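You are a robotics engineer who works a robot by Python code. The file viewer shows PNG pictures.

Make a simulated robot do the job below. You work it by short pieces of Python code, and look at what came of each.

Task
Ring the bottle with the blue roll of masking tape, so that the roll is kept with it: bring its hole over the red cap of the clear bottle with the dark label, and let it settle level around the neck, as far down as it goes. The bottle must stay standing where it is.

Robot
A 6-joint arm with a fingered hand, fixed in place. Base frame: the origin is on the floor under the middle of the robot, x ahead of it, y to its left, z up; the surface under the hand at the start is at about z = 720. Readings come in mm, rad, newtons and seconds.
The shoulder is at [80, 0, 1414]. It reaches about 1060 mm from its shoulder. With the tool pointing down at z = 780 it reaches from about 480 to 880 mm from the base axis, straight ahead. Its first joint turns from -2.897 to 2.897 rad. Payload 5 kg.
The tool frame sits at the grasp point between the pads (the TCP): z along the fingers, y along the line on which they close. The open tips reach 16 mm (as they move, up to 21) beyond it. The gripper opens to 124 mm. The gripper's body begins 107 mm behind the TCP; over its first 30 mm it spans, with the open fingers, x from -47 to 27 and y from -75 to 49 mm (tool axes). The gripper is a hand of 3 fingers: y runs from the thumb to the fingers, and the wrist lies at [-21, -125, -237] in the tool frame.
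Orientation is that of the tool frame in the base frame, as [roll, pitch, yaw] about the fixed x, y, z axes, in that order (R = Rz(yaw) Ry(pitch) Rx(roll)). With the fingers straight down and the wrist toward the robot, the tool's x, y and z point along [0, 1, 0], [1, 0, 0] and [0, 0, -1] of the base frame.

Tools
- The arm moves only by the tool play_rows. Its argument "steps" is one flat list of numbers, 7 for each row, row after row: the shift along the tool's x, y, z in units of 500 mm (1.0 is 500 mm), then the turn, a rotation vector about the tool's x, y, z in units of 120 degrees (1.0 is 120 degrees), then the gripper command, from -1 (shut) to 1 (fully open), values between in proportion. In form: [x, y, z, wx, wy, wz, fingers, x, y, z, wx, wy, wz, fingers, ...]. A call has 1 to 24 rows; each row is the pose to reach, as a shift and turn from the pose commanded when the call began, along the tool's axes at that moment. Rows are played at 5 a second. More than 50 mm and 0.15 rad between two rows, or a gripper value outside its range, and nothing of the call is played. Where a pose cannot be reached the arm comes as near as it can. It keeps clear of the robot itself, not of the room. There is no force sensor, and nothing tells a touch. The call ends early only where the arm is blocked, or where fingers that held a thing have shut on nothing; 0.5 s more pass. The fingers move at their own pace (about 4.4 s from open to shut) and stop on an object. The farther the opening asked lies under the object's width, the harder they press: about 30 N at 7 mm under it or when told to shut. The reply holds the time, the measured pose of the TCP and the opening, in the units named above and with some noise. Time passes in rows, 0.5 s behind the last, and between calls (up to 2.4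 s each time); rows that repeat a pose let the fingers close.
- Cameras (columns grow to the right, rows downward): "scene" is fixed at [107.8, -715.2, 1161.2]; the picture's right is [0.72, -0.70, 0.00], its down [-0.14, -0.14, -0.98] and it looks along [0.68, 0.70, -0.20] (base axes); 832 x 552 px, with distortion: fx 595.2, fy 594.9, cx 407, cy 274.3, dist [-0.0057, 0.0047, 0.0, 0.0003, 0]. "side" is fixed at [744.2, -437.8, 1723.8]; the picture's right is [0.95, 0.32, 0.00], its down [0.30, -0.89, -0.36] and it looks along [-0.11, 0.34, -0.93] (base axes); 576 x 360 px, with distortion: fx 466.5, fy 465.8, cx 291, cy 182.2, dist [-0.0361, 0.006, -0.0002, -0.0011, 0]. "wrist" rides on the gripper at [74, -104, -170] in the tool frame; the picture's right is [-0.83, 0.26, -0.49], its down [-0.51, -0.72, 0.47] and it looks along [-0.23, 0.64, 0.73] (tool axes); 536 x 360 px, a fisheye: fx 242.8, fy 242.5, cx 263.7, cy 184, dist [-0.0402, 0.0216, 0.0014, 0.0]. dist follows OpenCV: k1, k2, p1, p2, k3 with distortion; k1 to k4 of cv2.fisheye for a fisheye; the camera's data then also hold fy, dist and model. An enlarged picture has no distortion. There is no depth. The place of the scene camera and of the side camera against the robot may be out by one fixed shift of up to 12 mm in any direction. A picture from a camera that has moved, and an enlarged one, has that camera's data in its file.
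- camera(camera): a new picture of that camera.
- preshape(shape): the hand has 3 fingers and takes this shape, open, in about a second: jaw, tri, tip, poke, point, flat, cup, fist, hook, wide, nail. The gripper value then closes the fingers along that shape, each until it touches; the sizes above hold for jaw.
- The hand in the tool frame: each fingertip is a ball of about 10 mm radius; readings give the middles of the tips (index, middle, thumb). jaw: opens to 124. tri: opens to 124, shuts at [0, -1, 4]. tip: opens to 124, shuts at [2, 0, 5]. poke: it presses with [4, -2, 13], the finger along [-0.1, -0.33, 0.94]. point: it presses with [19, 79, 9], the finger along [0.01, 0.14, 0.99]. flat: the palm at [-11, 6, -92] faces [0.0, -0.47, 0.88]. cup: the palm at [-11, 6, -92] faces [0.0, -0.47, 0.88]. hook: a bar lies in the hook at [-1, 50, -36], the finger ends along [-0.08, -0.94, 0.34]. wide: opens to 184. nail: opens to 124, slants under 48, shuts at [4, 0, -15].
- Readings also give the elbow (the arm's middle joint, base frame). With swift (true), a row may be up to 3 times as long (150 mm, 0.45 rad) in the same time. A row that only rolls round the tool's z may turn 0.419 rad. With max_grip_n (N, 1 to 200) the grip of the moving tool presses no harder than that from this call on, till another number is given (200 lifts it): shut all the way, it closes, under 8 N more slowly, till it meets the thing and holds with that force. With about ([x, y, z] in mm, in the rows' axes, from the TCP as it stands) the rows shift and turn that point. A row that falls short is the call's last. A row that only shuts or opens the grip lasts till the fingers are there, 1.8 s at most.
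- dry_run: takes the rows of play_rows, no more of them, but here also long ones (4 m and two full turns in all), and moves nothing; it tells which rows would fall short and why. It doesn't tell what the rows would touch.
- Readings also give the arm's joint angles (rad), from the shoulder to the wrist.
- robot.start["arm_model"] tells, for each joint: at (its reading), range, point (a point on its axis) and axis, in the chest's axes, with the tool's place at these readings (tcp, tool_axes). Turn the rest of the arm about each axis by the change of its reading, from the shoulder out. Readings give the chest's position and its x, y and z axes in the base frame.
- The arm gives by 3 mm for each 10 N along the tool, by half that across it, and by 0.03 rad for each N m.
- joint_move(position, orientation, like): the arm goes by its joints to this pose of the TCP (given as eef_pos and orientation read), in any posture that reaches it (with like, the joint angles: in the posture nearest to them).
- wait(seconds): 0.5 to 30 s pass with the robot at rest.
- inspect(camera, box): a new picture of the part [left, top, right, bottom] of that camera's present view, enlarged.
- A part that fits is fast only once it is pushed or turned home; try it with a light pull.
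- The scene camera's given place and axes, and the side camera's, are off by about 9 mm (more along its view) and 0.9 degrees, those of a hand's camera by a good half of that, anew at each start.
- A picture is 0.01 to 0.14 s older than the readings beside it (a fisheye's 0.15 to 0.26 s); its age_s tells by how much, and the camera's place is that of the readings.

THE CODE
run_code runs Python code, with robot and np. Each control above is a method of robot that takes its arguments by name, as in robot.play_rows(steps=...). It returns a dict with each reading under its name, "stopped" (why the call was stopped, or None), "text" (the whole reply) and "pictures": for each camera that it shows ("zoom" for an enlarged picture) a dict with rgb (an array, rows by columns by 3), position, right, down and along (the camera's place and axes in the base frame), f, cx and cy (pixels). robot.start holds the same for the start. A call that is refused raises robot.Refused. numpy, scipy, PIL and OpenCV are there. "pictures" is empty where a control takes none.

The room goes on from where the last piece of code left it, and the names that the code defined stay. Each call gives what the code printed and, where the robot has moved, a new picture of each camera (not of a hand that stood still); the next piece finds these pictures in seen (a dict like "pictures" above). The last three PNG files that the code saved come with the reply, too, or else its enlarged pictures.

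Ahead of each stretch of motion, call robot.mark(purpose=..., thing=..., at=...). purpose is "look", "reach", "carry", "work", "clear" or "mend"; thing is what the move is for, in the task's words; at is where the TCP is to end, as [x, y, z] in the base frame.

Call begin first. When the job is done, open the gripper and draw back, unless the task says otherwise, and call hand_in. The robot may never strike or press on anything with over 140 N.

Request:
begin()

```text
The code runs in /workdir/runs/start0.
time_s: 0.0
eef_pos: [732.5, -116.2, 1181.2]
orientation: [3.14, -0.001, 1.57]
opening: 123.6
shape: jaw
fingertips: [[9.2, 71.1, 3.9], [-16.7, 71.9, 4.9], [-0.3, -72.4, 2.3]]
joint angles: [0.271, 0.737, 0.0, 1.801, 0.176, -1.904, -0.155]
elbow: [379.2, -79.3, 1133.3]
chest position: [-1.6, 8.7, 1418.1]
chest axes: [[1.0, 0.0002, 0.0008], [-0.0002, 1.0, -0.0061], [-0.0008, 0.0061, 1.0]]
at 0 s; pictures: scene, wrist, side
```

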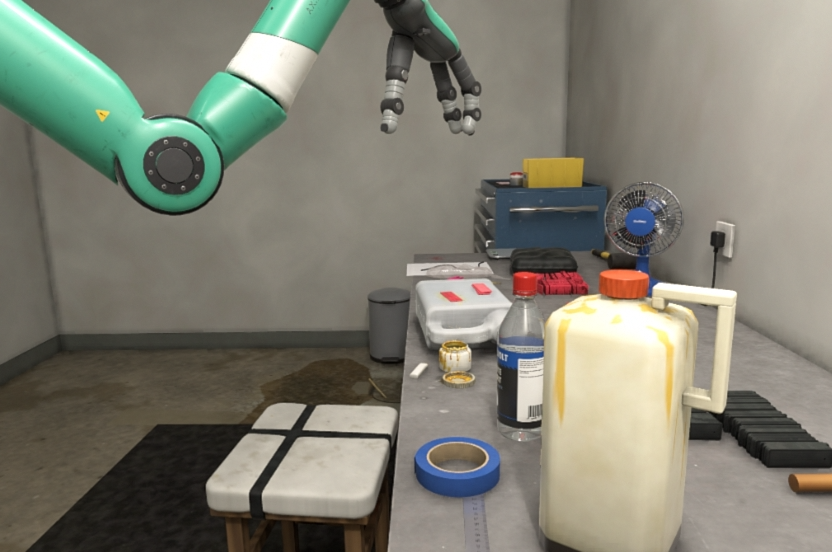

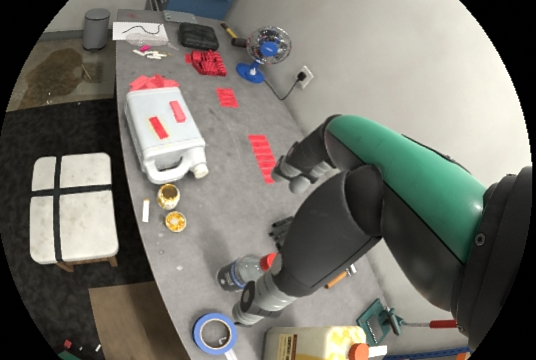

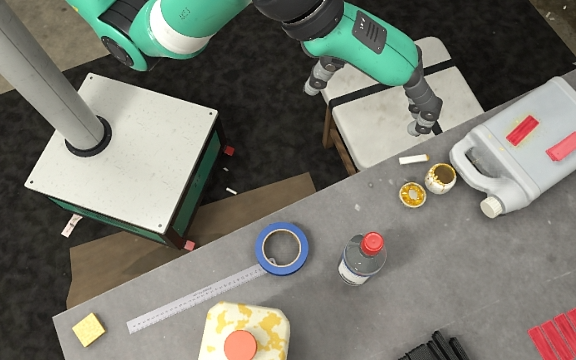

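```python
import cv2, json
from PIL import Image
print({k:(v if k!='pictures' else None) for k,v in robot.start.items()})
for k,v in robot.start['pictures'].items():
    print(k,{a:b for a,b in v.items() if a!='rgb'})
z1=robot.inspect(camera='scene',box=[395,250,615,520])
z2=robot.inspect(camera='side',box=[235,195,415,315])
for z in (z1,z2):
    print({a:b for a,b in z['pictures']['zoom'].items() if a!='rgb'}, z['pictures']['zoom']['rgb'].shape)
```

```text
{'stopped': None, 'text': 'time_s: 0.0\neef_pos: [732.5, -116.2, 1181.2]\norientation: [3.14, -0.001, 1.57]\nopening: 123.6\nshape: jaw\nfingertips: [[9.2, 71.1, 3.9], [-16.7, 71.9, 4.9], [-0.3, -72.4, 2.3]]\njoint angles: [0.271, 0.737, 0.0, 1.801, 0.176, -1.904, -0.155]\nelbow: [379.2, -79.3, 1133.3]\nchest position: [-1.6, 8.7, 1418.1]\nchest axes: [[1.0, 0.0002, 0.0008], [-0.0002, 1.0, -0.0061], [-0.0008, 0.0061, 1.0]]', 'time_s': 0.0, 'eef_pos': [732.5, -116.2, 1181.2], 'orientation': [3.14, -0.001, 1.57], 'opening': 123.6, 'shape': 'jaw', 'fingertips': [[9.2, 71.1, 3.9], [-16.7, 71.9, 4.9], [-0.3, -72.4, 2.3]], 'joint angles': [0.271, 0.737, 0.0, 1.801, 0.176, -1.904, -0.155], 'elbow': [379.2, -79.3, 1133.3], 'chest position': [-1.6, 8.7, 1418.1], 'chest axes': [[1.0, 0.0002, 0.0008], [-0.0002, 1.0, -0.0061], [-0.0008, 0.0061, 1.0]], 'pictures': None, 'arm_model': {'at': [0.27018, 0.73583, 0.0, 1.80153, 0.17558, -1.90485, -0.15551], 'range': [[-2.86234, 2.86234], [-1.15192, 2.16421], [0.0, 0.0], [0.03491, 2.56563], [-2.86234, 2.86234], [-2.00713, 0.95993], [-3.00197, 3.00197]], 'point': [[81.2, -9.3, 102.6], [81.1, -8.6, -4.1], [161.6, -30.3, -96.6], [377.6, -89.1, -285.9], [473.6, -116.1, -211.8], [610.8, -155.3, -6.2], [652.9, -154.6, -62.1]], 'axis': [[-0.0008, 0.0061, -1.0], [-0.2669, -0.9637, -0.0057], [0.0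, 0.0, 0.0], [-0.2669, -0.9637, -0.0057], [0.5483, -0.1567, 0.8215], [-0.1244, -0.9866, -0.1052], [0.6016, 0.0093, -0.7988]], 'slides': [False, False, False, False, False, False, False], 'tcp': [735.5, -131.1, -243.4], 'tool_axes': [[0.0007, 0.9999, 0.0121], [1.0, -0.0007, -0.0003], [-0.0003, 0.0121, -0.9999]]}}
scene {'position': array([ 107.8, -715.2, 1161.2]), 'right': array([ 0.7178, -0.6962,  0.    ]), 'down': array([-0.1392, -0.1436, -0.9798]), 'along': array([ 0.6822,  0.7033, -0.2   ]), 'f': 595.2, 'cx': 407.0, 'cy': 274.3, 'fy': 594.9, 'dist': array([-0.0057,  0.0047,  0.    ,  0.0003,  0.    ]), 'model': 'radial', 'age_s': 0.086}
wrist {'position': array([ 630.4,  -42.9, 1350.4]), 'right': array([ 0.2613, -0.8302,  0.4924]), 'down': array([-0.7226, -0.5065, -0.4705]), 'along': array([ 0.64  , -0.2329, -0.7322]), 'f': 242.8, 'cx': 263.7, 'cy': 184.0, 'fy': 242.5, 'dist': array([-0.0402,  0.0216,  0.0014,  0.    ]), 'model': 'fisheye', 'age_s': 0.176}
side {'position': array([ 744.2, -437.8, 1723.8]), 'right': array([0.9476, 0.3193, 0.    ]), 'down': array([ 0.2985, -0.8859, -0.3551]), 'along': array([-0.1134,  0.3365, -0.9348]), 'f': 466.5, 'cx': 291.0, 'cy': 182.2, 'fy': 465.8, 'dist': array([-0.0361,  0.006 , -0.0002, -0.0011,  0.    ]), 'model': 'radial', 'age_s': 0.119}
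{'position': array([ 107.8, -715.2, 1161.2]), 'right': array([ 0.7178, -0.6962,  0.    ]), 'down': array([-0.1392, -0.1436, -0.9798]), 'along': array([ 0.6822,  0.7033, -0.2   ]), 'f': 1211.4, 'cx': 216.3, 'cy': 49.5, 'age_s': 0.086} (550, 832, 3)
{'position': array([ 744.2, -437.8, 1723.8]), 'right': array([0.9476, 0.3193, 0.    ]), 'down': array([ 0.2985, -0.8859, -0.3551]), 'along': array([-0.1134,  0.3365, -0.9348]), 'f': 1381.9, 'cx': 186.1, 'cy': -38.1, 'age_s': 0.119} (358, 576, 3)
at 0 s; pictures: 002_zoom.png, 003_zoom.png
```

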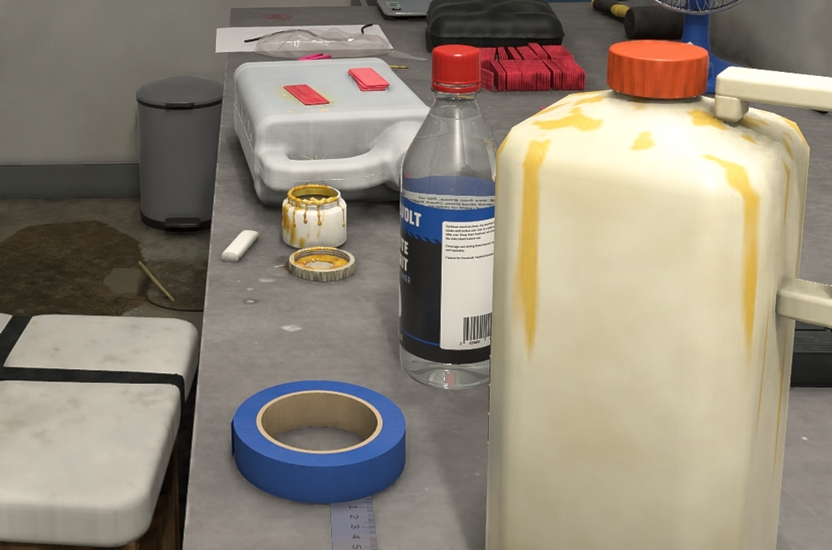

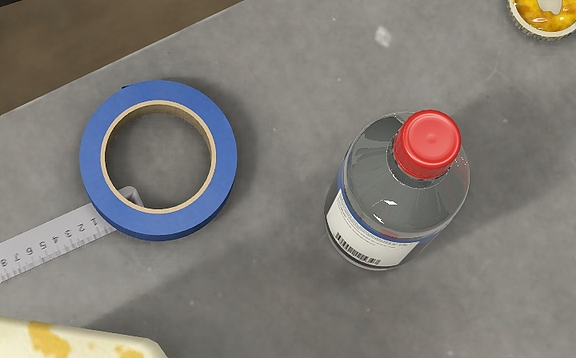

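```python
from scipy.spatial.transform import Rotation as Rot
from scipy.optimize import least_squares
def ray(c,u,v):
    K=np.array([[c['f'],0,c['cx']],[0,c.get('fy',c['f']),c['cy']],[0,0,1.]])
    p=np.array([[[u,v]]],float)
    if c.get('model')=='fisheye':
        x,y=cv2.fisheye.undistortPoints(p,K,np.array(c['dist'],float))[0,0]
    elif c.get('model')=='radial':
        x,y=cv2.undistortPoints(p,K,np.array(c['dist'],float))[0,0]
    else:
        x,y=(u-c['cx'])/c['f'],(v-c['cy'])/c['f']
    d=x*c['right']+y*c['down']+c['along']
    return np.array(c['position'],float),d/np.linalg.norm(d)
def proj(c,P):
    P=np.atleast_2d(np.array(P,float))-c['position']
    Q=np.stack([P@c['right'],P@c['down'],P@c['along']],1)
    K=np.array([[c['f'],0,c['cx']],[0,c.get('fy',c['f']),c['cy']],[0,0,1.]])
    if c.get('model')=='fisheye':
        return cv2.fisheye.projectPoints(Q[None],np.zeros(3),np.zeros(3),K,np.array(c['dist'],float))[0][0]
    d=np.array(c['dist'],float) if c.get('model')=='radial' else np.zeros(5)
    return cv2.projectPoints(Q,np.zeros(3),np.zeros(3),K,d)[0][:,0]
def tri(*rs):
    A=np.zeros((3,3));b=np.zeros(3)
    for o,d in rs:
        M=np.eye(3)-np.outer(d,d);A+=M;b+=M@o
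    P=np.linalg.solve(A,b)
    return P,[np.linalg.norm(np.cross(P-o,d)) for o,d in rs]
def onz(c,u,v,z):
    o,d=ray(c,u,v);return o+d*(z-o[2])/d[2]
np.set_printoptions(precision=2,suppress=True)
S0=robot.start['pictures']
Z={}
Z['sc_tape']=robot.inspect(camera='scene',box=[395,420,525,510])['pictures']['zoom']
Z['sc_bot']=robot.inspect(camera='scene',box=[455,262,595,362])['pictures']['zoom']
Z['si_tape']=robot.inspect(camera='side',box=[237,216,333,282])['pictures']['zoom']
```

```text
at 0 s; pictures: 004_zoom.png, 005_zoom.png, 006_zoom.png
```

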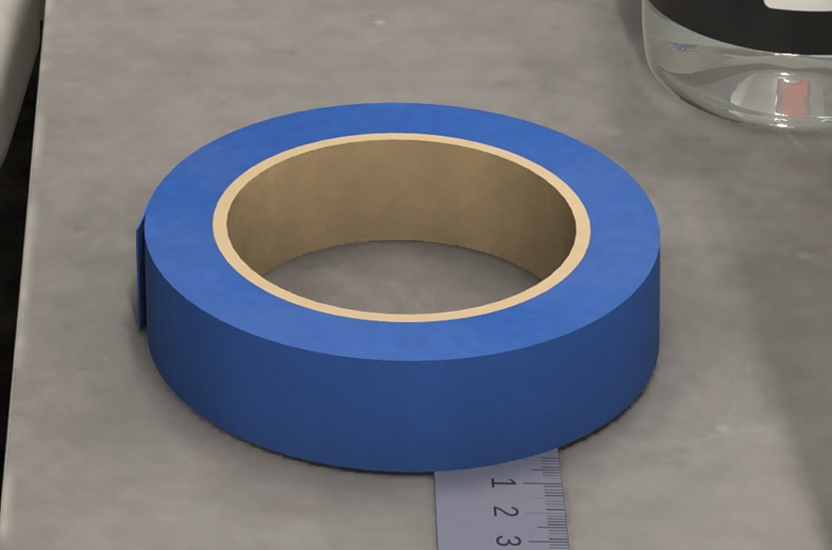

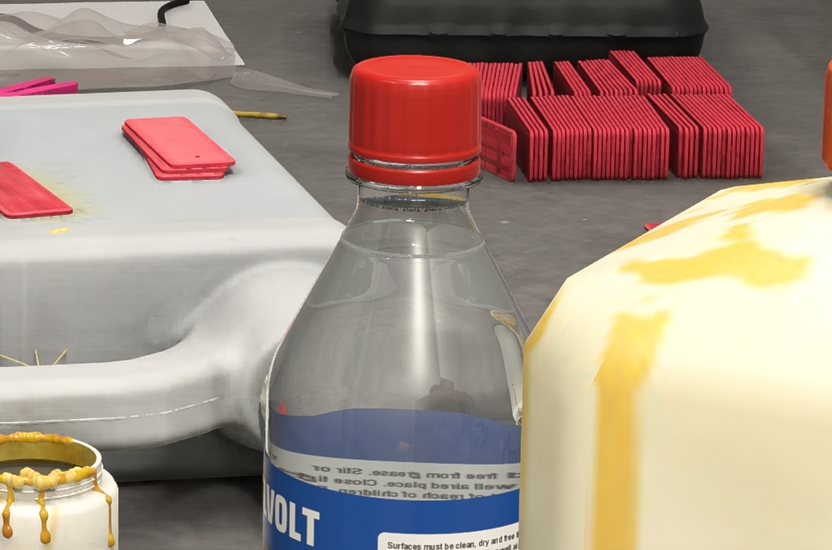

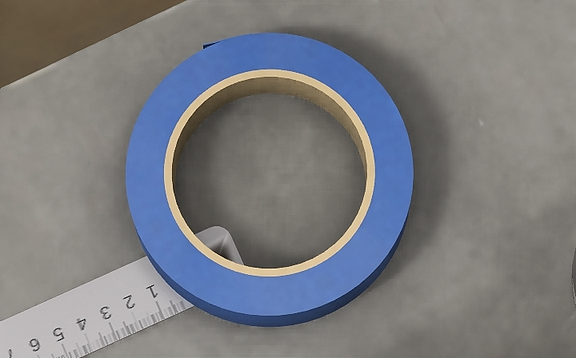

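```python
Z['si_bot']=robot.inspect(camera='side',box=[315,225,411,291])['pictures']['zoom']
Z['wr']=robot.inspect(camera='wrist',box=[170,235,310,360])['pictures']['zoom']
Z['sc_hand']=robot.inspect(camera='scene',box=[340,0,530,150])['pictures']['zoom']
```

```text
at 0 s; pictures: 007_zoom.png, 008_zoom.png, 009_zoom.png
```

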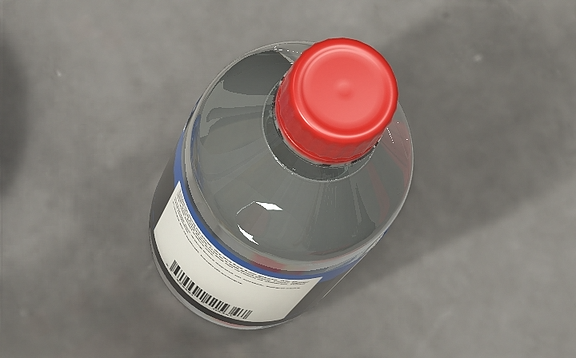

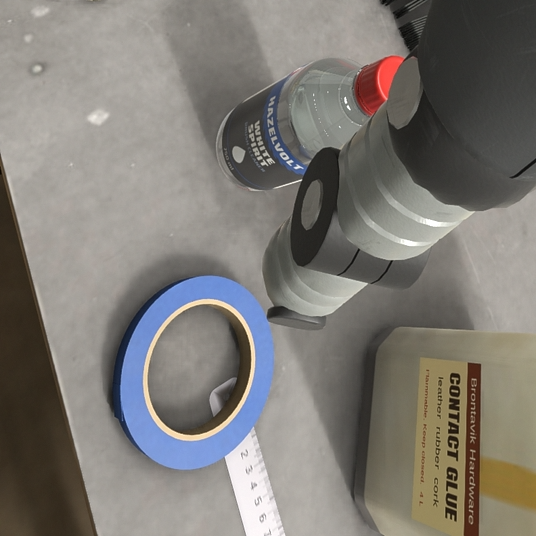

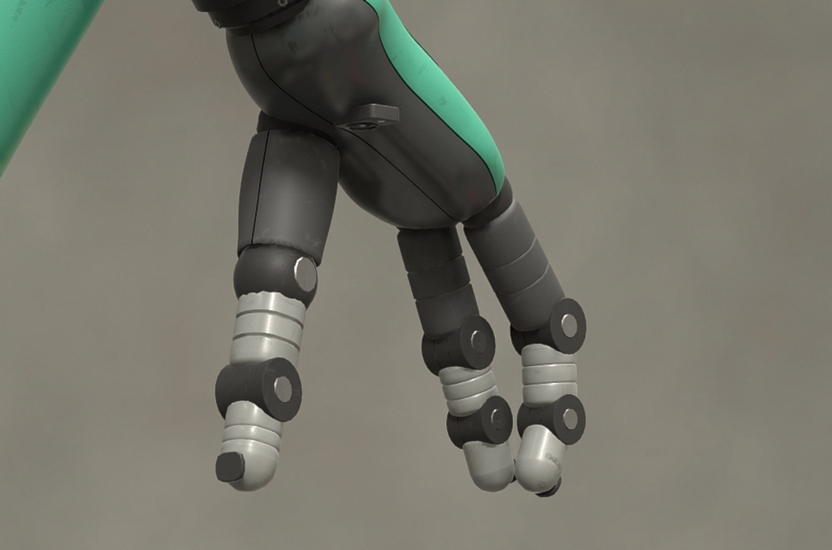

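```python
rt=[ray(Z['sc_tape'],402,225),ray(Z['si_tape'],269.5,172),ray(Z['wr'],199,370)]
print('tape',tri(*rt), tri(rt[0],rt[1]),tri(rt[0],rt[2]),tri(rt[1],rt[2]))
rc=[ray(Z['sc_bot'],415.5,69),ray(Z['si_bot'],345,88)]
print('cap',tri(*rc))
def RT(r):
    return Rot.from_euler('xyz',r['orientation']).as_matrix(),np.array(r['eef_pos'],float)
R0,p0=RT(robot.start)
tips=p0+np.array(robot.start['fingertips'])@R0.T
print(tips)
print(proj(Z['sc_hand'],tips), proj(S0['side'],tips), proj(S0['wrist'],tips))
for z in (740,745,750,755,760,770):
    print(z, np.linalg.norm(onz(Z['si_tape'],125.5,173,z)-onz(Z['si_tape'],414,173,z)), np.linalg.norm(onz(Z['sc_tape'],145,229,z)-onz(Z['sc_tape'],661,233,z)))
Z['si_hand']=robot.inspect(camera='side',box=[290,30,460,150])['pictures']['zoom']
Z['si_jug']=robot.inspect(camera='side',box=[110,240,310,360])['pictures']['zoom']
Z['sc_jug']=robot.inspect(camera='scene',box=[480,250,832,552])['pictures']['zoom']
```

```text
tape (array([ 654.71, -242.28,  769.42]), [np.float64(3.5902782656028815), np.float64(3.862853308050265), np.float64(3.933641782021389)]) (array([ 657.85, -240.77,  767.64]), [np.float64(2.7174789120095624), np.float64(2.717478912009538)]) (array([ 652.91, -244.84,  769.43]), [np.float64(2.8683594073227248), np.float64(2.8683594073226573)]) (array([ 653.77, -240.44,  773.93]), [np.float64(3.2130829262147973), np.float64(3.2130829262146716)])
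cap (array([ 814.66, -228.71,  989.44]), [np.float64(1.5009747122250028), np.float64(1.5009747122248775)])
[[ 803.61 -107.05 1177.42]
 [ 804.39 -132.95 1176.4 ]
 [ 660.1  -116.44 1178.78]]
[[497.76 520.85]
 [547.37 522.65]
 [257.4  511.73]] [[413.26 120.9 ]
 [409.14 138.08]
 [308.01  95.96]] [[276.51 173.18]
 [295.78 185.62]
 [242.73 312.84]]
740 114.24661487987414 119.01613959035656
745 113.66597544665667 117.60331742048072
750 113.08533601343909 116.19049525060457
755 112.5046965802216 114.77767308072858
760 111.92405714700402 113.36485091085258
770 110.7627782805692 110.53920657110045
at 0 s; pictures: 010_zoom.png, 011_zoom.png, 012_zoom.png
```

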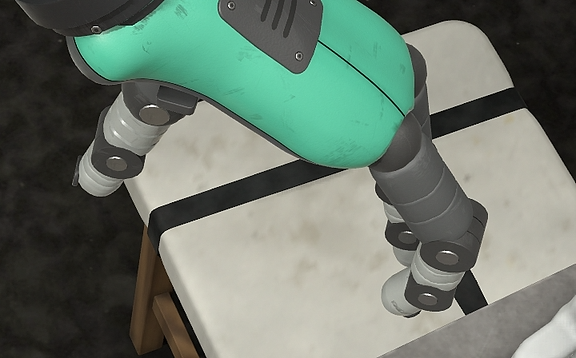

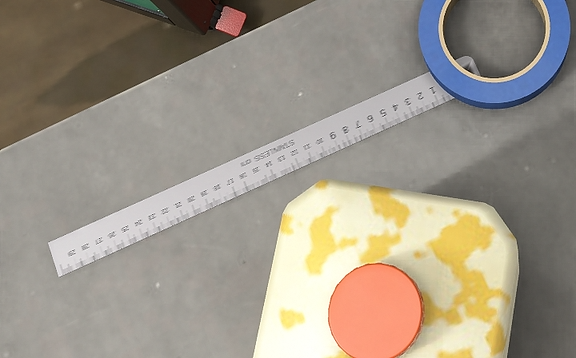

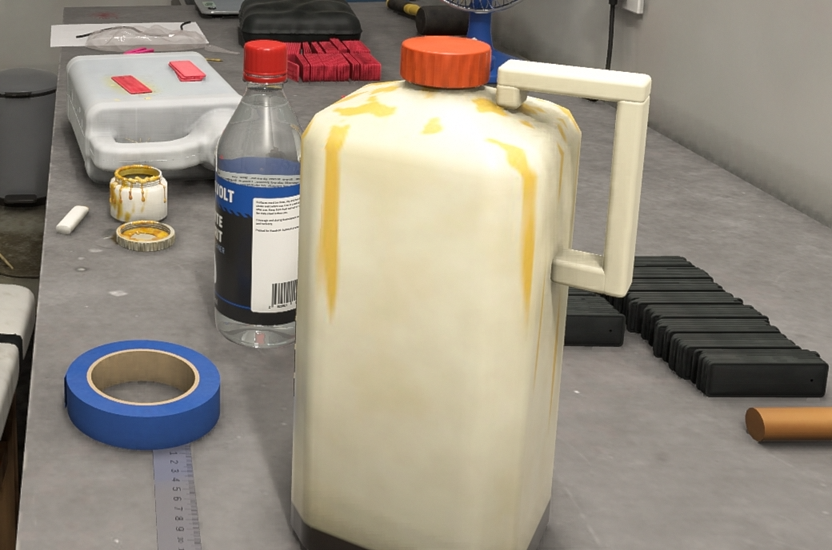

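```python
Z['sc_lm']=robot.inspect(camera='scene',box=[385,325,525,425])['pictures']['zoom']
Z['si_lm']=robot.inspect(camera='side',box=[350,135,480,220])['pictures']['zoom']
Z['wr_lm']=robot.inspect(camera='wrist',box=[120,170,220,275])['pictures']['zoom']
print(proj(Z['si_hand'],tips))
```

```text
[[399.68 271.78]
 [387.31 322.74]
 [ 88.06 198.45]]
at 0 s; pictures: 013_zoom.png, 014_zoom.png, 015_zoom.png
```

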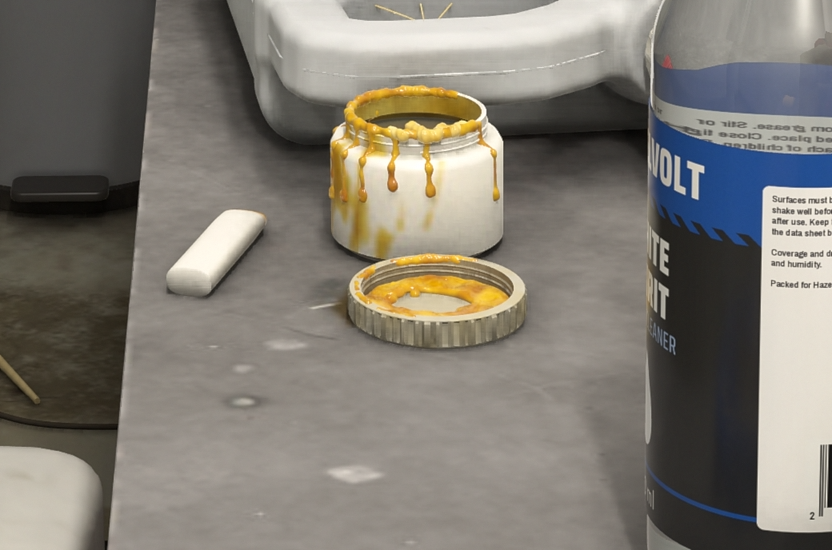

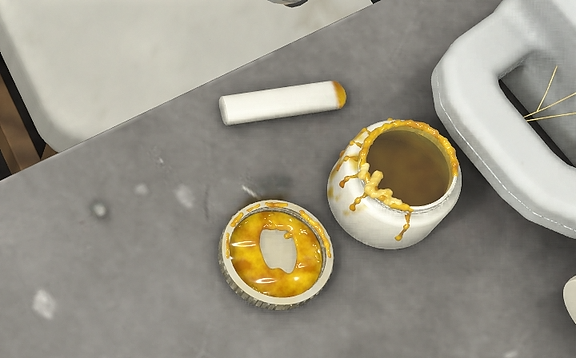

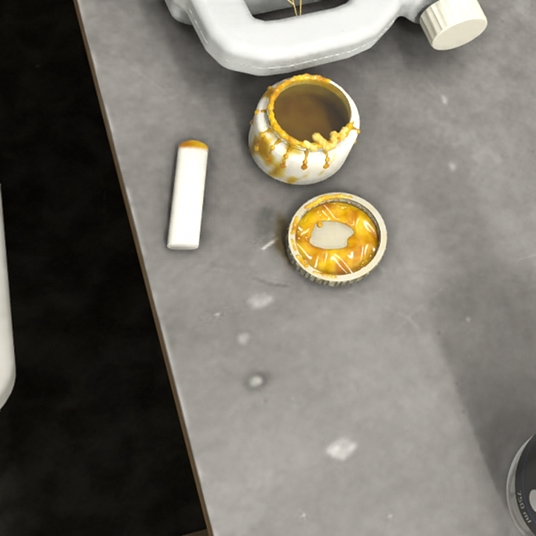

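```python
Z['sc_can']=robot.inspect(camera='scene',box=[400,255,540,350])['pictures']['zoom']
Z['si_can']=robot.inspect(camera='side',box=[440,95,576,225])['pictures']['zoom']
Z['wr_can']=robot.inspect(camera='wrist',box=[115,80,220,190])['pictures']['zoom']
```

```text
at 0 s; pictures: 016_zoom.png, 017_zoom.png, 018_zoom.png
```

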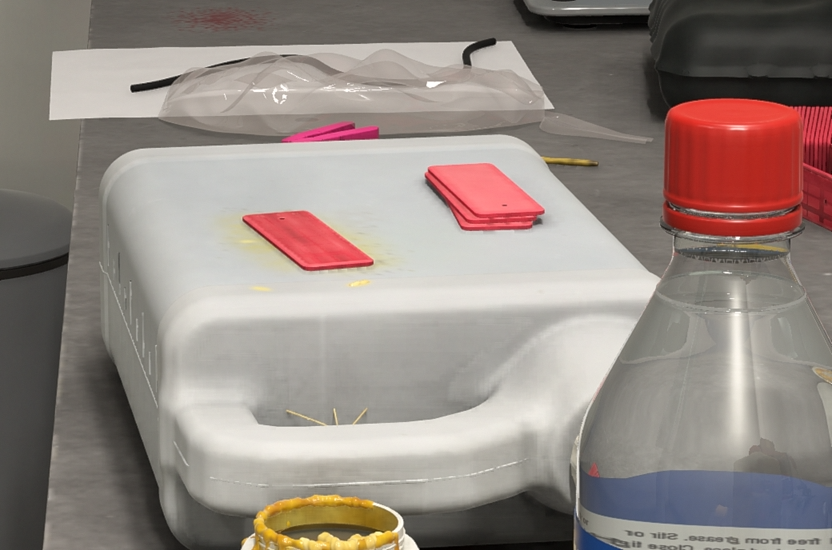

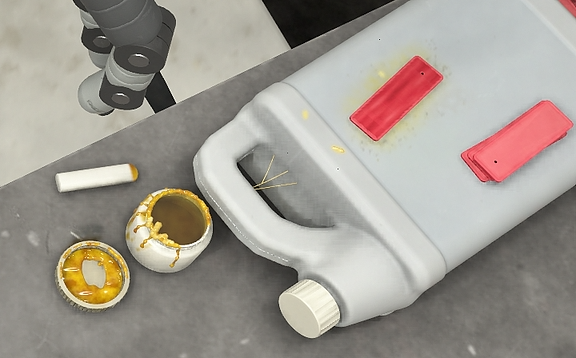

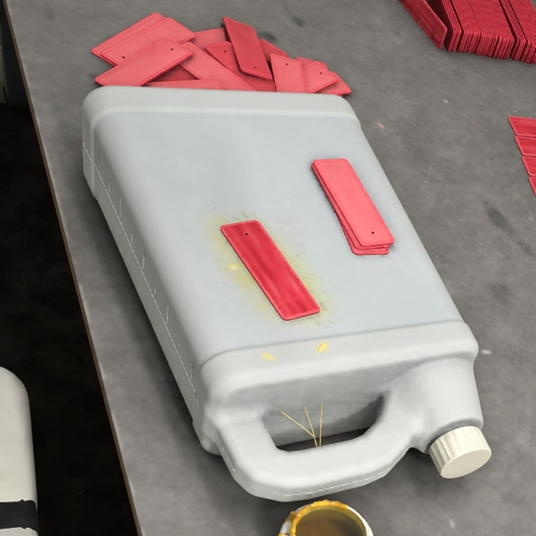

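```python
for k in Z:
    Z[k]['cam']={'sc':'scene','si':'side','wr':'wrist'}[k[:2]]; Z[k]['R']=R0
for k in S0:
    Z[k+'0']=dict(S0[k],cam=k,R=R0)
CI={'scene':0,'side':1,'wrist':2}
def corr(c,X):
    x=X[6*CI[c['cam']]:6*CI[c['cam']]+6]
    t,w=x[:3],x[3:]*0.001
    if c['cam']=='wrist': t=c['R']@t; w=c['R']@w
    M=Rot.from_rotvec(w).as_matrix()
    d=dict(c); d['position']=c['position']+t
    for a in('right','down','along'): d[a]=M@c[a]
    return d
LM={
 'spotA':[('sc_lm',354,474),('si_lm',44,304),('wr_lm',341,448.5)],
 'spotB':[('sc_lm',243,402),('si_lm',99,209.5),('wr_lm',256,381)],
 'spotC':[('sc_lm',242,369),('si_lm',141,189),('wr_lm',243,339)],
 'spotD':[('sc_lm',286,345),('si_lm',184.5,196),('wr_lm',260,300)],
 'h1':[('sc_can',282,218.5),('si_can',421.5,74),('wr_can',246,234)],
 'h2':[('sc_can',504.5,205),('si_can',495,162.5),('wr_can',373,233)],
 'y1':[('sc_can',359,284),('si_can',338,150.5),('wr_can',322,347)],
 'cap':[('sc_bot',415.5,68),('si_bot',345,88)],
 'jugcap':[('sc_jug',446,45),('si_jug',375.5,311.5)],
}
KN=[('sc_hand',489,467,tips[0]),('sc_hand',540,467,tips[1]),('sc_hand',250,463,tips[2]),('si_hand',402,296,tips[1]),('si_hand',99,176,tips[2])]
def tape_edges(c):
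    im=c['rgb'].astype(float)
    m=((im[...,2]-im[...,0])>35).astype(np.uint8)
    n,l,st,_=cv2.connectedComponentsWithStats(m)
    m=(l==1+np.argmax(st[1:,4])).astype(np.uint8)
    cs,h=cv2.findContours(m,cv2.RETR_CCOMP,cv2.CHAIN_APPROX_NONE)
    cs=sorted(cs,key=cv2.contourArea,reverse=True)
    return cs[0][:,0].astype(float),cs[1][:,0].astype(float)
ED={k:tape_edges(Z[k]) for k in('sc_tape','si_tape','wr')}
def onz_many(c,uv,z):
    d=((uv[:,0]-c['cx'])/c['f'])[:,None]*c['right']+((uv[:,1]-c['cy'])/c['f'])[:,None]*c['down']+c['along']
    return c['position']+d*((z-c['position'][2])/d[:,2])[:,None]
def solve(verbose=True):
    names=list(LM)
    x0=np.r_[np.zeros(18),655,-242,750,41,725]
    for n in names: x0=np.r_[x0,tri(*[ray(Z[k],u,v) for k,u,v in LM[n]])[0]]
    def res(x):
        X=x[:18];C={k:corr(Z[k],X) for k in Z}
        r=list(X/np.array([8,8,8,10,10,10]*2+[3.5,3.5,3.5,6,6,6]))
        for i,n in enumerate(names):
            P=x[23+3*i:26+3*i]
            for k,u,v in LM[n]:
                s=np.linalg.norm(P-C[k]['position'])/C[k]['f']
                r+=list((proj(C[k],P)[0]-[u,v])*s/0.8)
            if n.startswith('spot'): r.append((P[2]-x[22])/0.3)
        for k,u,v,P in KN:
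            s=np.linalg.norm(P-C[k]['position'])/C[k]['f']
            r+=list((proj(C[k],P)[0]-[u,v])*s/1.5)
        for k in ED:
            e=ED[k][1]; e=e[np.linspace(0,len(e)-1,24).astype(int)]
            Q=onz_many(C[k],e,x[20]); r+=list((np.linalg.norm(Q[:,:2]-x[18:20],axis=1)-x[21])/1.2)
        return np.array(r)
    s=least_squares(res,x0)
    sd=np.sqrt(np.diag(np.linalg.inv(s.jac.T@s.jac)))
    x=s.x
    print('cost',s.cost);print(x[:18].reshape(3,6));print('tape',x[18:22],sd[18:22],'table',x[22],sd[22])
    out={}
    for i,n in enumerate(names): out[n]=x[23+3*i:26+3*i]; print(n,out[n],sd[23+3*i:26+3*i])
    return x,out
x,L=solve(); X=x[:18]
```

```text
cost 12.322820908993402
[[ -0.36 -11.05 -11.96   5.06  17.48   5.85]
 [ -3.3   -3.18  -8.84  -7.66   0.45  -5.07]
 [  0.23  -1.19   0.67  -1.21   7.68   6.15]]
tape [ 652.28 -245.84  746.15   41.32] [2.36 2.41 3.24 0.3 ] table 721.1044244408477 3.5571113331545257
spotA [ 781.18 -101.54  721.1 ] [2.63 2.64 3.55]
spotB [795.4  -40.6  721.11] [2.68 2.84 3.56]
spotC [813.66 -21.99 721.1 ] [2.76 2.93 3.57]
spotD [837.61 -18.49 721.11] [2.86 2.96 3.57]
h1 [1084.86  169.45  822.84] [4.45 4.34 3.65]
h2 [1146.93  107.18  827.42] [4.75 4.06 3.61]
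y1 [1033.33   83.42  821.64] [3.81 3.59 3.36]
cap [ 812.6  -233.3   966.74] [1.68 1.59 1.9 ]
jugcap [ 667.68 -453.97 1020.88] [1.92 2.25 2.03]
at 0 s; pictures: none, as the robot has not moved
```

```python
C={k:corr(Z[k],X) for k in Z}
T=x[18:21].copy(); cap=L['cap'].copy()
def axis_dist(c,u,v,A):
    o,d=ray(c,u,v)
    t=((A[:2]-o[:2])@d[:2])/(d[:2]@d[:2]); P=o+t*d
    return round(np.linalg.norm(P[:2]-A[:2]),1),round(P[2],1)
for uv in [(350,100),(481,100),(345,173),(357,205),(340,237),(320,275),(300,310),(280,345),(268,375),(263,405),(263,450),(264,540)]:
    print(uv,axis_dist(C['sc_bot'],*uv,cap))
print('OD',np.linalg.norm(onz(C['si_tape'],125.5,173,T[2])-onz(C['si_tape'],414,173,T[2])),'ID',np.linalg.norm(onz(C['si_tape'],172,173,T[2])-onz(C['si_tape'],367.5,173,T[2])))
print('tab',onz(C['si_tape'],204,46,T[2]))
print('ruler',[onz(C['si_jug'],u,v,721) for u,v in[(48,241),(58,277),(470,56),(455,97)]])
print('jug shoulder',[onz(C['si_jug'],u,v,975) for u,v in[(282,212),(322,180),(490,203),(518,240),(260,355),(510,355)]])
print('jug foot',[onz(C['wr'],u,v,721) for u,v in[(376,345),(355,495)]])
print('table edge',[onz(C['side0'],u,v,721) for u,v in[(53,318),(315,193),(576,69)]])
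print('bottle foot', [axis_dist(C['scene0'],u,v,cap) for u,v in [(497,400),(498,425)]])
im=Z['sc_tape']['rgb'].copy()
th=np.linspace(0,2*np.pi,90)
def circ(c,r,z): return np.c_[c[0]+r*np.cos(th),c[1]+r*np.sin(th),np.full_like(th,z)]
for r,z in[(56,T[2]),(38.1,T[2]),(56,T[2]-24),(38.1,T[2]-24)]:
    for p in proj(C['sc_tape'],circ(T,r,z)): cv2.circle(im,tuple(int(round(a)) for a in p),1,(255,255,0),-1)
Image.fromarray(im).save('a.png')
im=Z['si_bot']['rgb'].copy()
for r,z in[(15,cap[2]),(40,875),(40,735)]:
    for p in proj(C['si_bot'],circ(cap,r,z)): cv2.circle(im,tuple(int(round(a)) for a in p),1,(255,255,0),-1)
Image.fromarray(im).save('b.png')
```

```text
(350, 100) (np.float64(16.6), np.float64(957.7))
(481, 100) (np.float64(17.3), np.float64(958.6))
(345, 173) (np.float64(17.5), np.float64(937.7))
(357, 205) (np.float64(14.2), np.float64(929.0))
(340, 237) (np.float64(18.5), np.float64(920.1))
(320, 275) (np.float64(23.5), np.float64(909.4))
(300, 310) (np.float64(28.6), np.float64(899.5))
(280, 345) (np.float64(33.8), np.float64(889.6))
(268, 375) (np.float64(36.9), np.float64(881.1))
(263, 405) (np.float64(38.1), np.float64(872.6))
(263, 450) (np.float64(37.9), np.float64(859.8))
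(264, 540) (np.float64(37.2), np.float64(834.0))
OD 112.34216795814406 ID 76.12788045100723
tab [ 611.65 -206.44  746.15]
ruler [array([ 396.43, -488.77,  721.  ]), array([ 413.78, -508.87,  721.  ]), array([ 639.98, -267.7 ,  721.  ]), array([ 639.43, -300.17,  721.  ])]
jug shoulder [array([ 597.46, -423.39,  975.  ]), array([ 611.77, -401.01,  975.  ]), array([ 702.04, -383.84,  975.  ]), array([ 722.38, -397.24,  975.  ]), array([ 613.42, -493.59,  975.  ]), array([ 736.47, -452.82,  975.  ])]
jug foot [array([ 706.99, -395.76,  721.  ]), array([ 612.49, -404.47,  721.  ])]
table edge [array([ 248.25, -531.55,  721.  ]), array([681.54, -98.86, 721.  ]), array([1213.09,  427.28,  721.  ])]
bottle foot [(np.float64(36.8), np.float64(769.6)), (np.float64(34.6), np.float64(728.4))]
at 0 s; pictures: a.png, b.png
```

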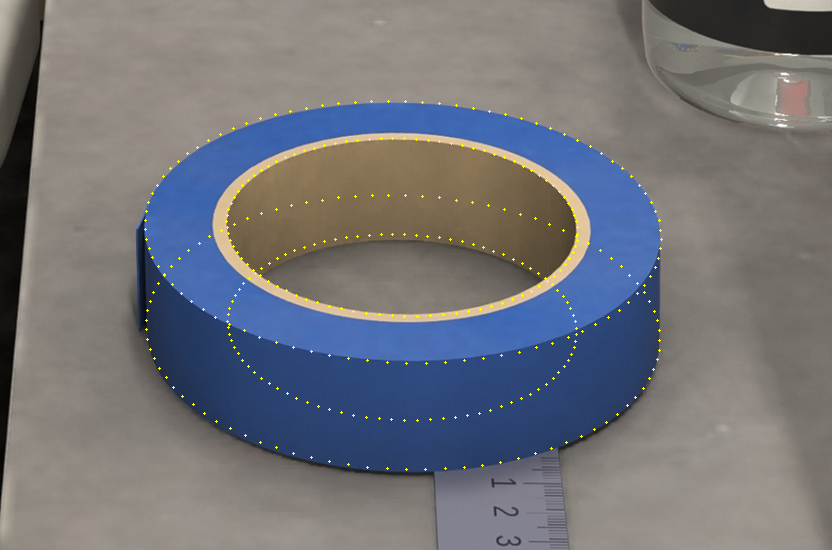

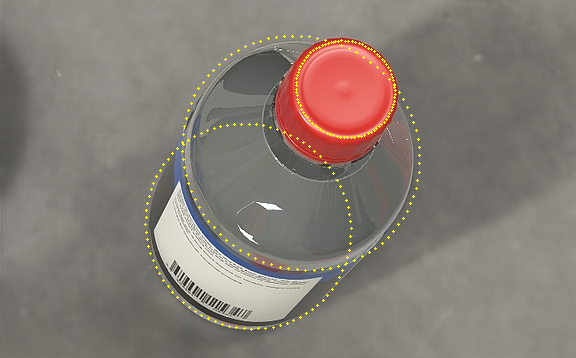

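```python
def Rdown(az):
    return Rot.from_euler('z',az,degrees=True).as_matrix()@np.array([[0,1,0],[1,0,0],[0,0,-1.]])
cmdR,cmdp=R0.copy(),p0.copy()
def rows(poses):
    out=[]
    for p,R,g in poses:
        out+=list(cmdR.T@(np.array(p)-cmdp)/500)+list(Rot.from_matrix(cmdR.T@R).as_rotvec()/np.radians(120))+[g]
    return [float(a) for a in out]
def play(poses,**kw):
    global cmdR,cmdp,last
    r=robot.play_rows(steps=rows(poses),**kw)
    cmdp,cmdR=np.array(poses[-1][0],float),poses[-1][1].copy()
    last=r; print(r['text'],'\nstopped:',r['stopped'],'cmd',cmdp)
    return r
def ease(n):
    t=np.arange(1,n+1)/n; return (1-np.cos(np.pi*t))/2
def bez(P,n):
    from math import comb
    P=np.array(P,float);m=len(P)-1;t=np.linspace(0,1,400)
    c=sum(comb(m,i)*(t**i*(1-t)**(m-i))[:,None]*P[i] for i in range(m+1))
    s=np.r_[0,np.cumsum(np.linalg.norm(np.diff(c,axis=0),axis=1))]
    return np.stack([np.interp(ease(n)*s[-1],s,c[:,j]) for j in range(3)],1)
def slerp(A,B,t): return A@Rot.from_rotvec(Rot.from_matrix(A.T@B).as_rotvec()*t).as_matrix()
for az in (0,-12):
    Rg=Rdown(az)
    print(az,robot.dry_run(steps=rows([([652,-246,800],Rg,1),([652,-246,738],Rg,1),([660,-244,1010],Rg,1),([813,-233,1020],Rg,1),([813,-233,890],Rg,1),([813,-233,1030],Rg,1),([740,-170,1100],Rg,1)]))['text'])
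# hand outline with the cap drawn where it would be at the end
im=Z['sc_hand']['rgb'].copy()
for r,z in[(17,-73),(56,19),(56,-5)]:
    P=p0+circ([-2,0],r,z)@R0.T
    for p in proj(C['sc_hand'],P): cv2.circle(im,tuple(int(round(a)) for a in p),1,(255,255,0),-1)
Image.fromarray(im).save('a.png')
```

```text
0 every row is in reach
fingertips at the last pose, as now bent (base frame): [[813.0, -163.0, 1094.0], [814.0, -188.0, 1093.0], [670.0, -172.0, 1096.0]]
-12 every row is in reach
fingertips at the last pose, as now bent (base frame): [[813.0, -178.0, 1094.0], [809.0, -203.0, 1093.0], [672.0, -157.0, 1096.0]]
at 0 s; pictures: scene, wrist, side, a.png
```

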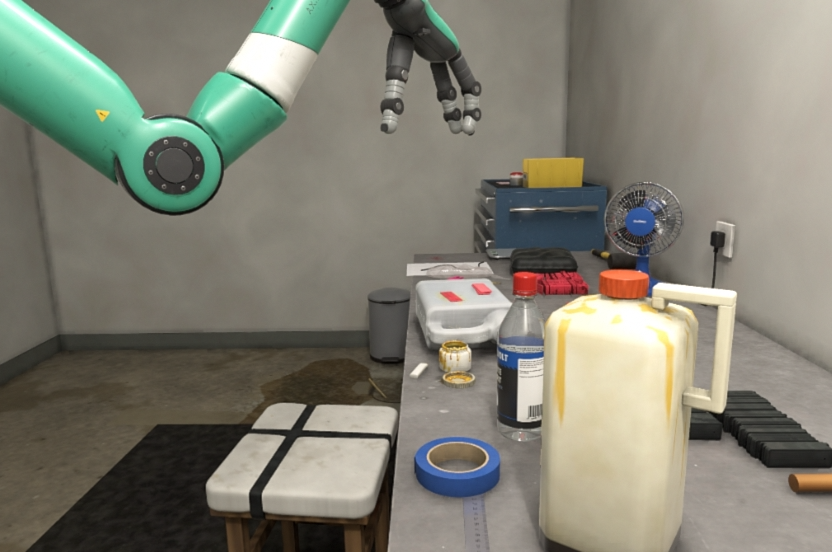

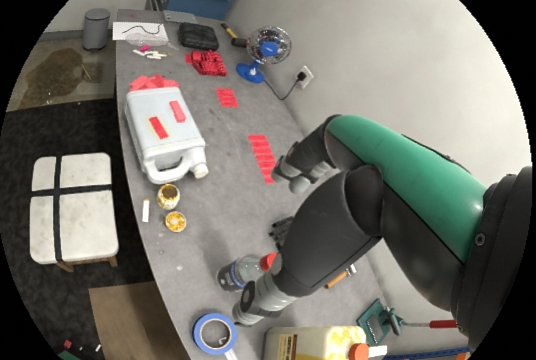

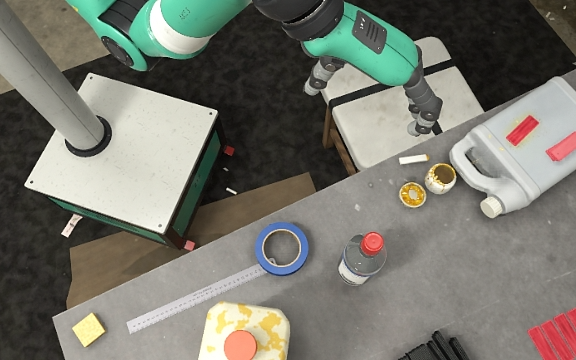

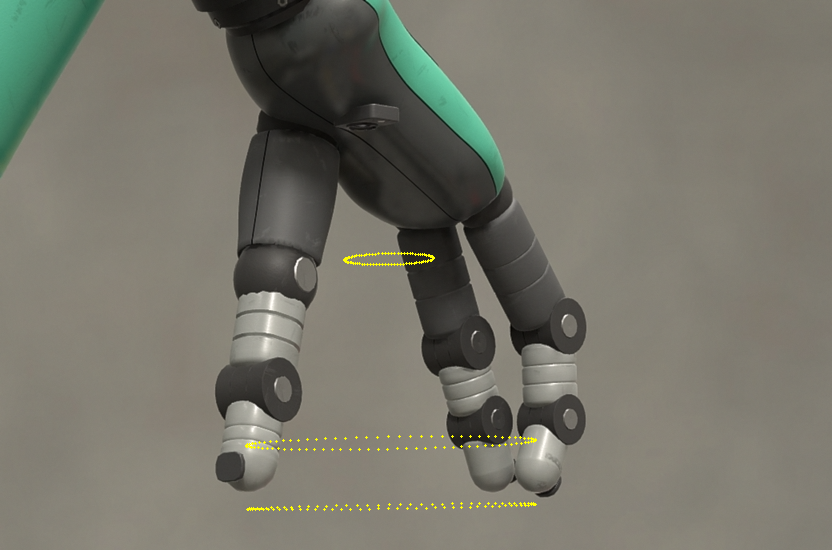

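```python
Rg=Rdown(-12)
G=np.r_[T[:2],740]+2*Rg[:,0]
pre=G+[0,0,40]
robot.mark(purpose='reach',thing='blue roll of masking tape',at=[float(a) for a in G])
n=16
path=bez([cmdp,[660,-225,1080],[pre[0],pre[1],960],pre],n)
print(np.linalg.norm(np.diff(np.r_[[cmdp],path],axis=0),axis=1).max())
r1=play([(p,slerp(cmdR,Rg,min(1,e*1.4)),1) for p,e in zip(path,ease(n))])
```

```text
43.62946723953159
time_s: 4.3
eef_pos: [655.7, -245.2, 777.0]
orientation: [-3.141, 0.0, 1.362]
opening: 123.7
shape: jaw
fingertips: [[9.2, 71.1, 3.9], [-16.7, 71.9, 4.9], [-0.3, -72.4, 2.3]]
joint angles: [0.504, 0.257, 0.0, 1.386, 0.211, -1.031, -0.344]
elbow: [203.3, -69.0, 1020.3]
joints allow a turn about the tool's z of: [2.094, -1.396]
chest position: [-1.6, 8.7, 1418.1]
chest axes: [[1.0, 0.0002, 0.0008], [-0.0002, 1.0, -0.0061], [-0.0008, 0.0061, 1.0]] 
stopped: None cmd [ 652.7  -243.89  780.  ]
at 4 s; pictures: scene, wrist, side
```

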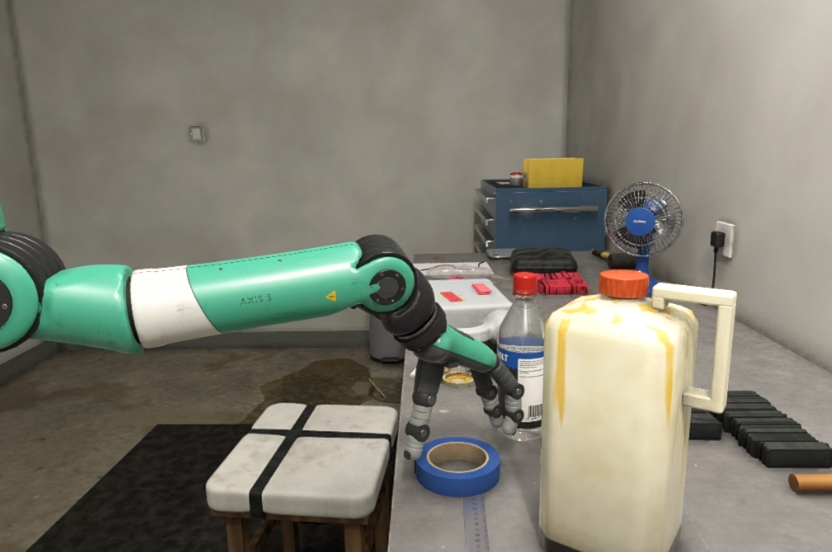

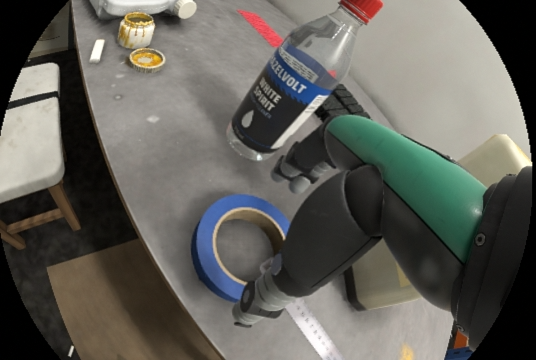

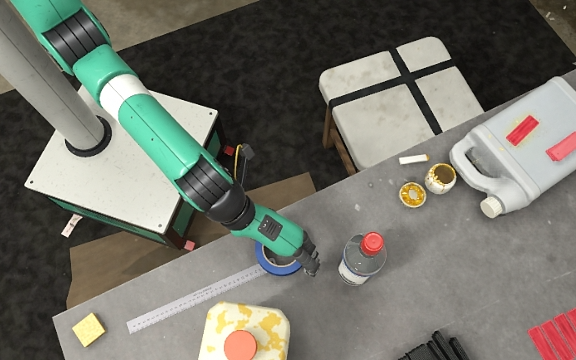

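```python
def zoom(name,cam,box):
    r=robot.inspect(camera=cam,box=box)
    c=r['pictures']['zoom']; c['cam']=cam
    c['R']=RT(r if 'orientation' in r else last)[0]; Z[name]=c
    print(name,r.get('eef_pos'),r.get('orientation'),c['position'])
    return r
r=zoom('sc_1','scene',[385,385,555,505])
r=zoom('si_1','side',[245,222,341,288])
r=zoom('wr_1','wrist',[170,140,340,335])
print(r['text'])
```

```text
sc_1 None None [ 107.8 -715.2 1161.2]
si_1 None None [ 744.2 -437.8 1723.8]
wr_1 None None [ 571.1 -153.5  948.4]
2.26 times; it has an f, cx and cy of its own
at 4 s; pictures: 024_zoom.png, 025_zoom.png, 026_zoom.png
```

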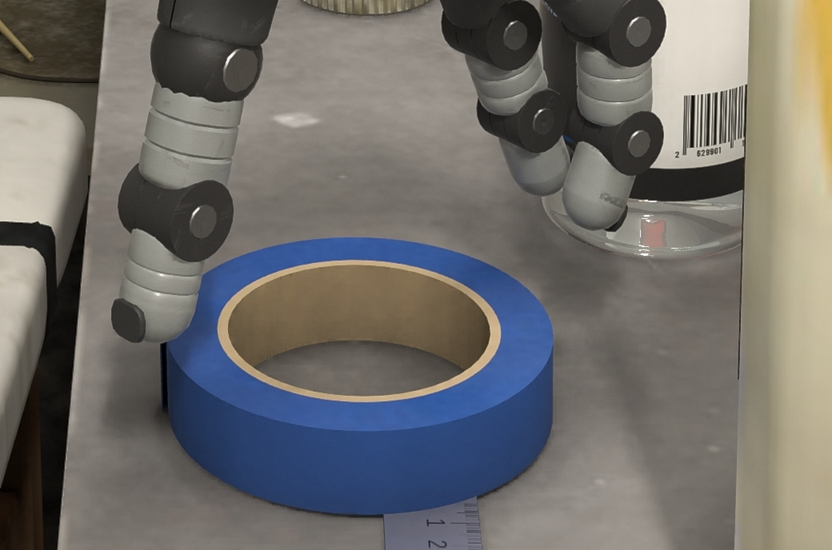

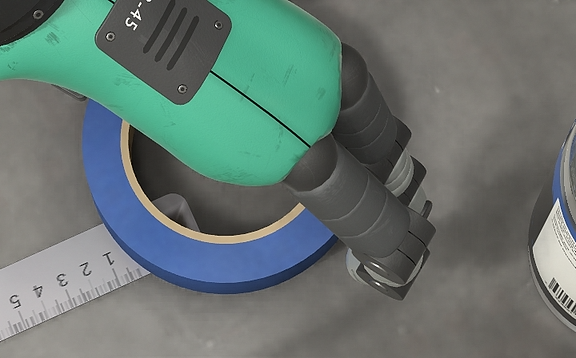

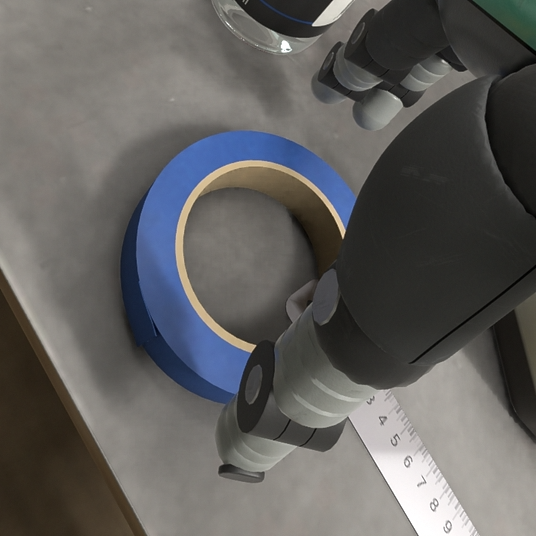

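```python
r=zoom('wr_1bot','wrist',[215,0,395,170])
r=zoom('wr_1lm','wrist',[85,35,185,135])
```

```text
wr_1bot None None [ 571.1 -153.5  948.4]
wr_1lm None None [ 571.1 -153.5  948.4]
at 4 s; pictures: 027_zoom.png, 028_zoom.png
```

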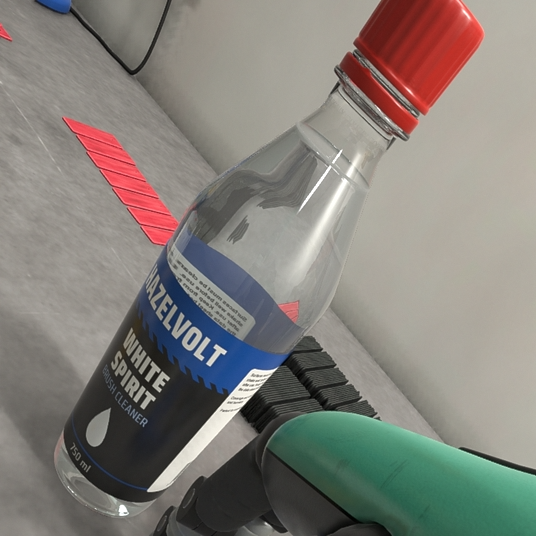

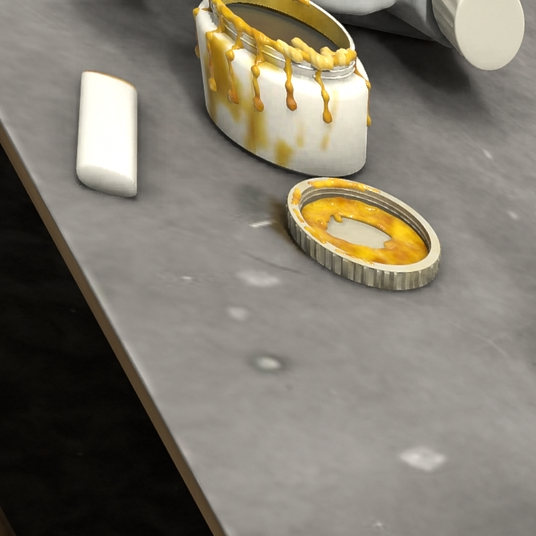

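```python
R1,p1=RT(r1); tips1=p1+np.array(r1['fingertips'])@R1.T
print(r1['pictures'].keys(), [r1['pictures'][k]['position'] for k in r1['pictures']], seen['wrist']['position'])
print('pred',proj(corr(Z['sc_1'],X),tips1),proj(corr(Z['wr_1'],X),tips1),proj(corr(Z['si_1'],X),tips1))
for n_,uv in [('spotA',(422,458.5)),('spotB',(268,363)),('spotC',(238,313.5)),('spotD',(260,279))]:
    LM[n_].append(('wr_1lm',)+uv)
KN+=[('sc_1',540,165,tips1[0]),('sc_1',594,198.5,tips1[1]),('sc_1',156,306,tips1[2]),('wr_1',329,86,tips1[0]),('wr_1',372,111,tips1[1]),('wr_1',245,441,tips1[2])]
def core_edges(c,cen,rad=41.3,tol=5):
    im=c['rgb'].astype(float)
    blue=((im[...,2]-im[...,0])>35).astype(np.uint8)
    tan=((im[...,0]-im[...,2]>30)&(im[...,0]>130)).astype(np.uint8)
    tan=cv2.dilate(tan,np.ones((5,5),np.uint8))
    e=np.concatenate([k[:,0] for k in cv2.findContours(blue,cv2.RETR_LIST,cv2.CHAIN_APPROX_NONE)[0]])
    e=e[tan[e[:,1],e[:,0]]>0].astype(float)
    Q=onz_many(corr(c,X),e,cen[2])
    return e[abs(np.linalg.norm(Q[:,:2]-cen[:2],axis=1)-rad)<tol]
ED['wr_1']=(None,core_edges(Z['wr_1'],T,tol=8)); print(len(ED['wr_1'][1]))
x,L=solve(); X=x[:18]; T=x[18:21].copy(); cap=L['cap'].copy()
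C={k:corr(Z[k],X) for k in Z}
for k,u,v,P in KN: print(k,(proj(C[k],P)[0]-[u,v])*np.linalg.norm(P-C[k]['position'])/C[k]['f'])
print('tape in tool',R1.T@(T-p1))
im=Z['wr_1bot']['rgb'].copy()
for r_,z in[(17,cap[2]-2),(17,cap[2]-23),(38.5,870),(38.5,745)]:
    for p in proj(C['wr_1bot'],circ(cap,r_,z)): cv2.circle(im,tuple(int(round(a)) for a in p),1,(255,255,0),-1)
Image.fromarray(im).save('b.png')
```

```text
dict_keys([]) [] [ 571.1 -153.5  948.4]
pred [[534.43 164.08]
 [593.1  199.02]
 [154.56 301.26]] [[322.17  82.66]
 [366.29 110.22]
 [243.26 431.85]] [[408.02 196.98]
 [375.84 258.18]
 [ 70.31  30.26]]
344
cost 18.013297388838982
[[  2.17 -11.08  -9.32   3.    19.84   8.05]
 [ -4.88  -3.88 -10.55  -5.08  -3.42  -4.15]
 [  2.16  -1.71   1.74  -4.3    7.08   2.17]]
tape [ 654.44 -244.19  745.36   41.37] [0.81 0.72 0.84 0.15] table 719.518570306053 1.0377389123014462
spotA [783.09 -99.36 719.53] [1.1  0.96 1.05]
spotB [797.21 -38.32 719.54] [1.21 1.04 1.06]
spotC [815.44 -19.75 719.5 ] [1.27 1.09 1.06]
spotD [839.44 -16.26 719.51] [1.31 1.14 1.06]
h1 [1087.67  173.95  820.23] [2.23 1.94 2.09]
h2 [1150.14  111.57  824.9 ] [2.2  2.01 2.05]
y1 [1035.72   87.08  819.49] [1.81 1.65 1.77]
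cap [ 813.61 -232.2   966.71] [1.06 1.01 1.07]
jugcap [ 669.13 -452.99 1021.68] [1.47 0.9  1.44]
sc_hand [1.24 0.57]
sc_hand [0.44 0.77]
sc_hand [-0.42 -0.99]
si_hand [-0.25  1.03]
si_hand [-0.97 -1.22]
sc_1 [-1.68  0.3 ]
sc_1 [-0.22  0.84]
sc_1 [-0.63 -0.58]
wr_1 [-0.9  -0.32]
wr_1 [-0.49  0.95]
wr_1 [ 1.68 -1.99]
tape in tool [ 0.73 -1.42 31.64]
at 4 s; pictures: b.png
```

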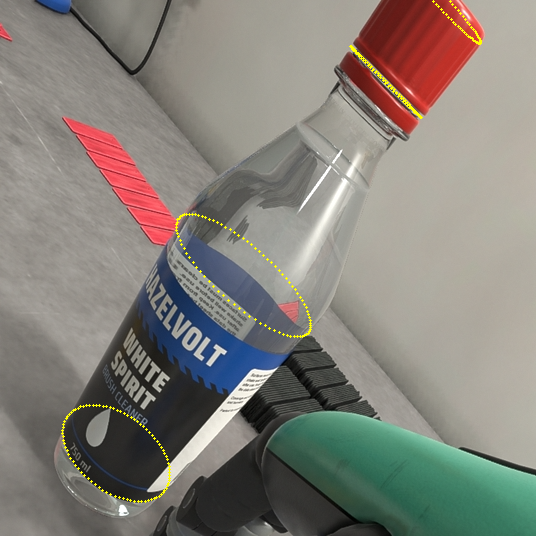

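```python
d=cmdR@np.array([2.5,-1.2,36.6])
robot.mark(purpose='reach',thing='blue roll of masking tape',at=[float(a) for a in p1+d])
a=cmdp.copy()
r2=play([(a+d*e,Rg,1) for e in ease(4)]+[(a+d,Rg,-1)],max_grip_n=12)
r=zoom('sc_2','scene',[385,395,555,515])
r=zoom('si_2','side',[245,222,341,288])
r=zoom('wr_2','wrist',[170,140,340,335])
```

```text
time_s: 6.9
eef_pos: [654.8, -244.4, 742.2]
orientation: [3.141, 0.002, 1.362]
opening: 105.9
shape: jaw
fingertips: [[9.3, 62.2, 4.7], [-16.2, 62.2, 4.0], [-0.3, -61.9, 3.7]]
joint angles: [0.499, 0.258, 0.0, 1.286, 0.222, -0.934, -0.363]
elbow: [205.7, -68.5, 1026.5]
joints allow a turn about the tool's z of: [1.92, -1.222]
chest position: [-1.7, 8.7, 1418.1]
chest axes: [[1.0, 0.0002, 0.0008], [-0.0002, 1.0, -0.0061], [-0.0008, 0.0061, 1.0]] 
stopped: None cmd [ 652.05 -241.19  743.4 ]
sc_2 None None [ 107.8 -715.2 1161.2]
si_2 None None [ 744.2 -437.8 1723.8]
wr_2 None None [ 570.3 -151.1  911.5]
at 7 s; pictures: scene, wrist, side, 030_zoom.png, 031_zoom.png, 032_zoom.png
```

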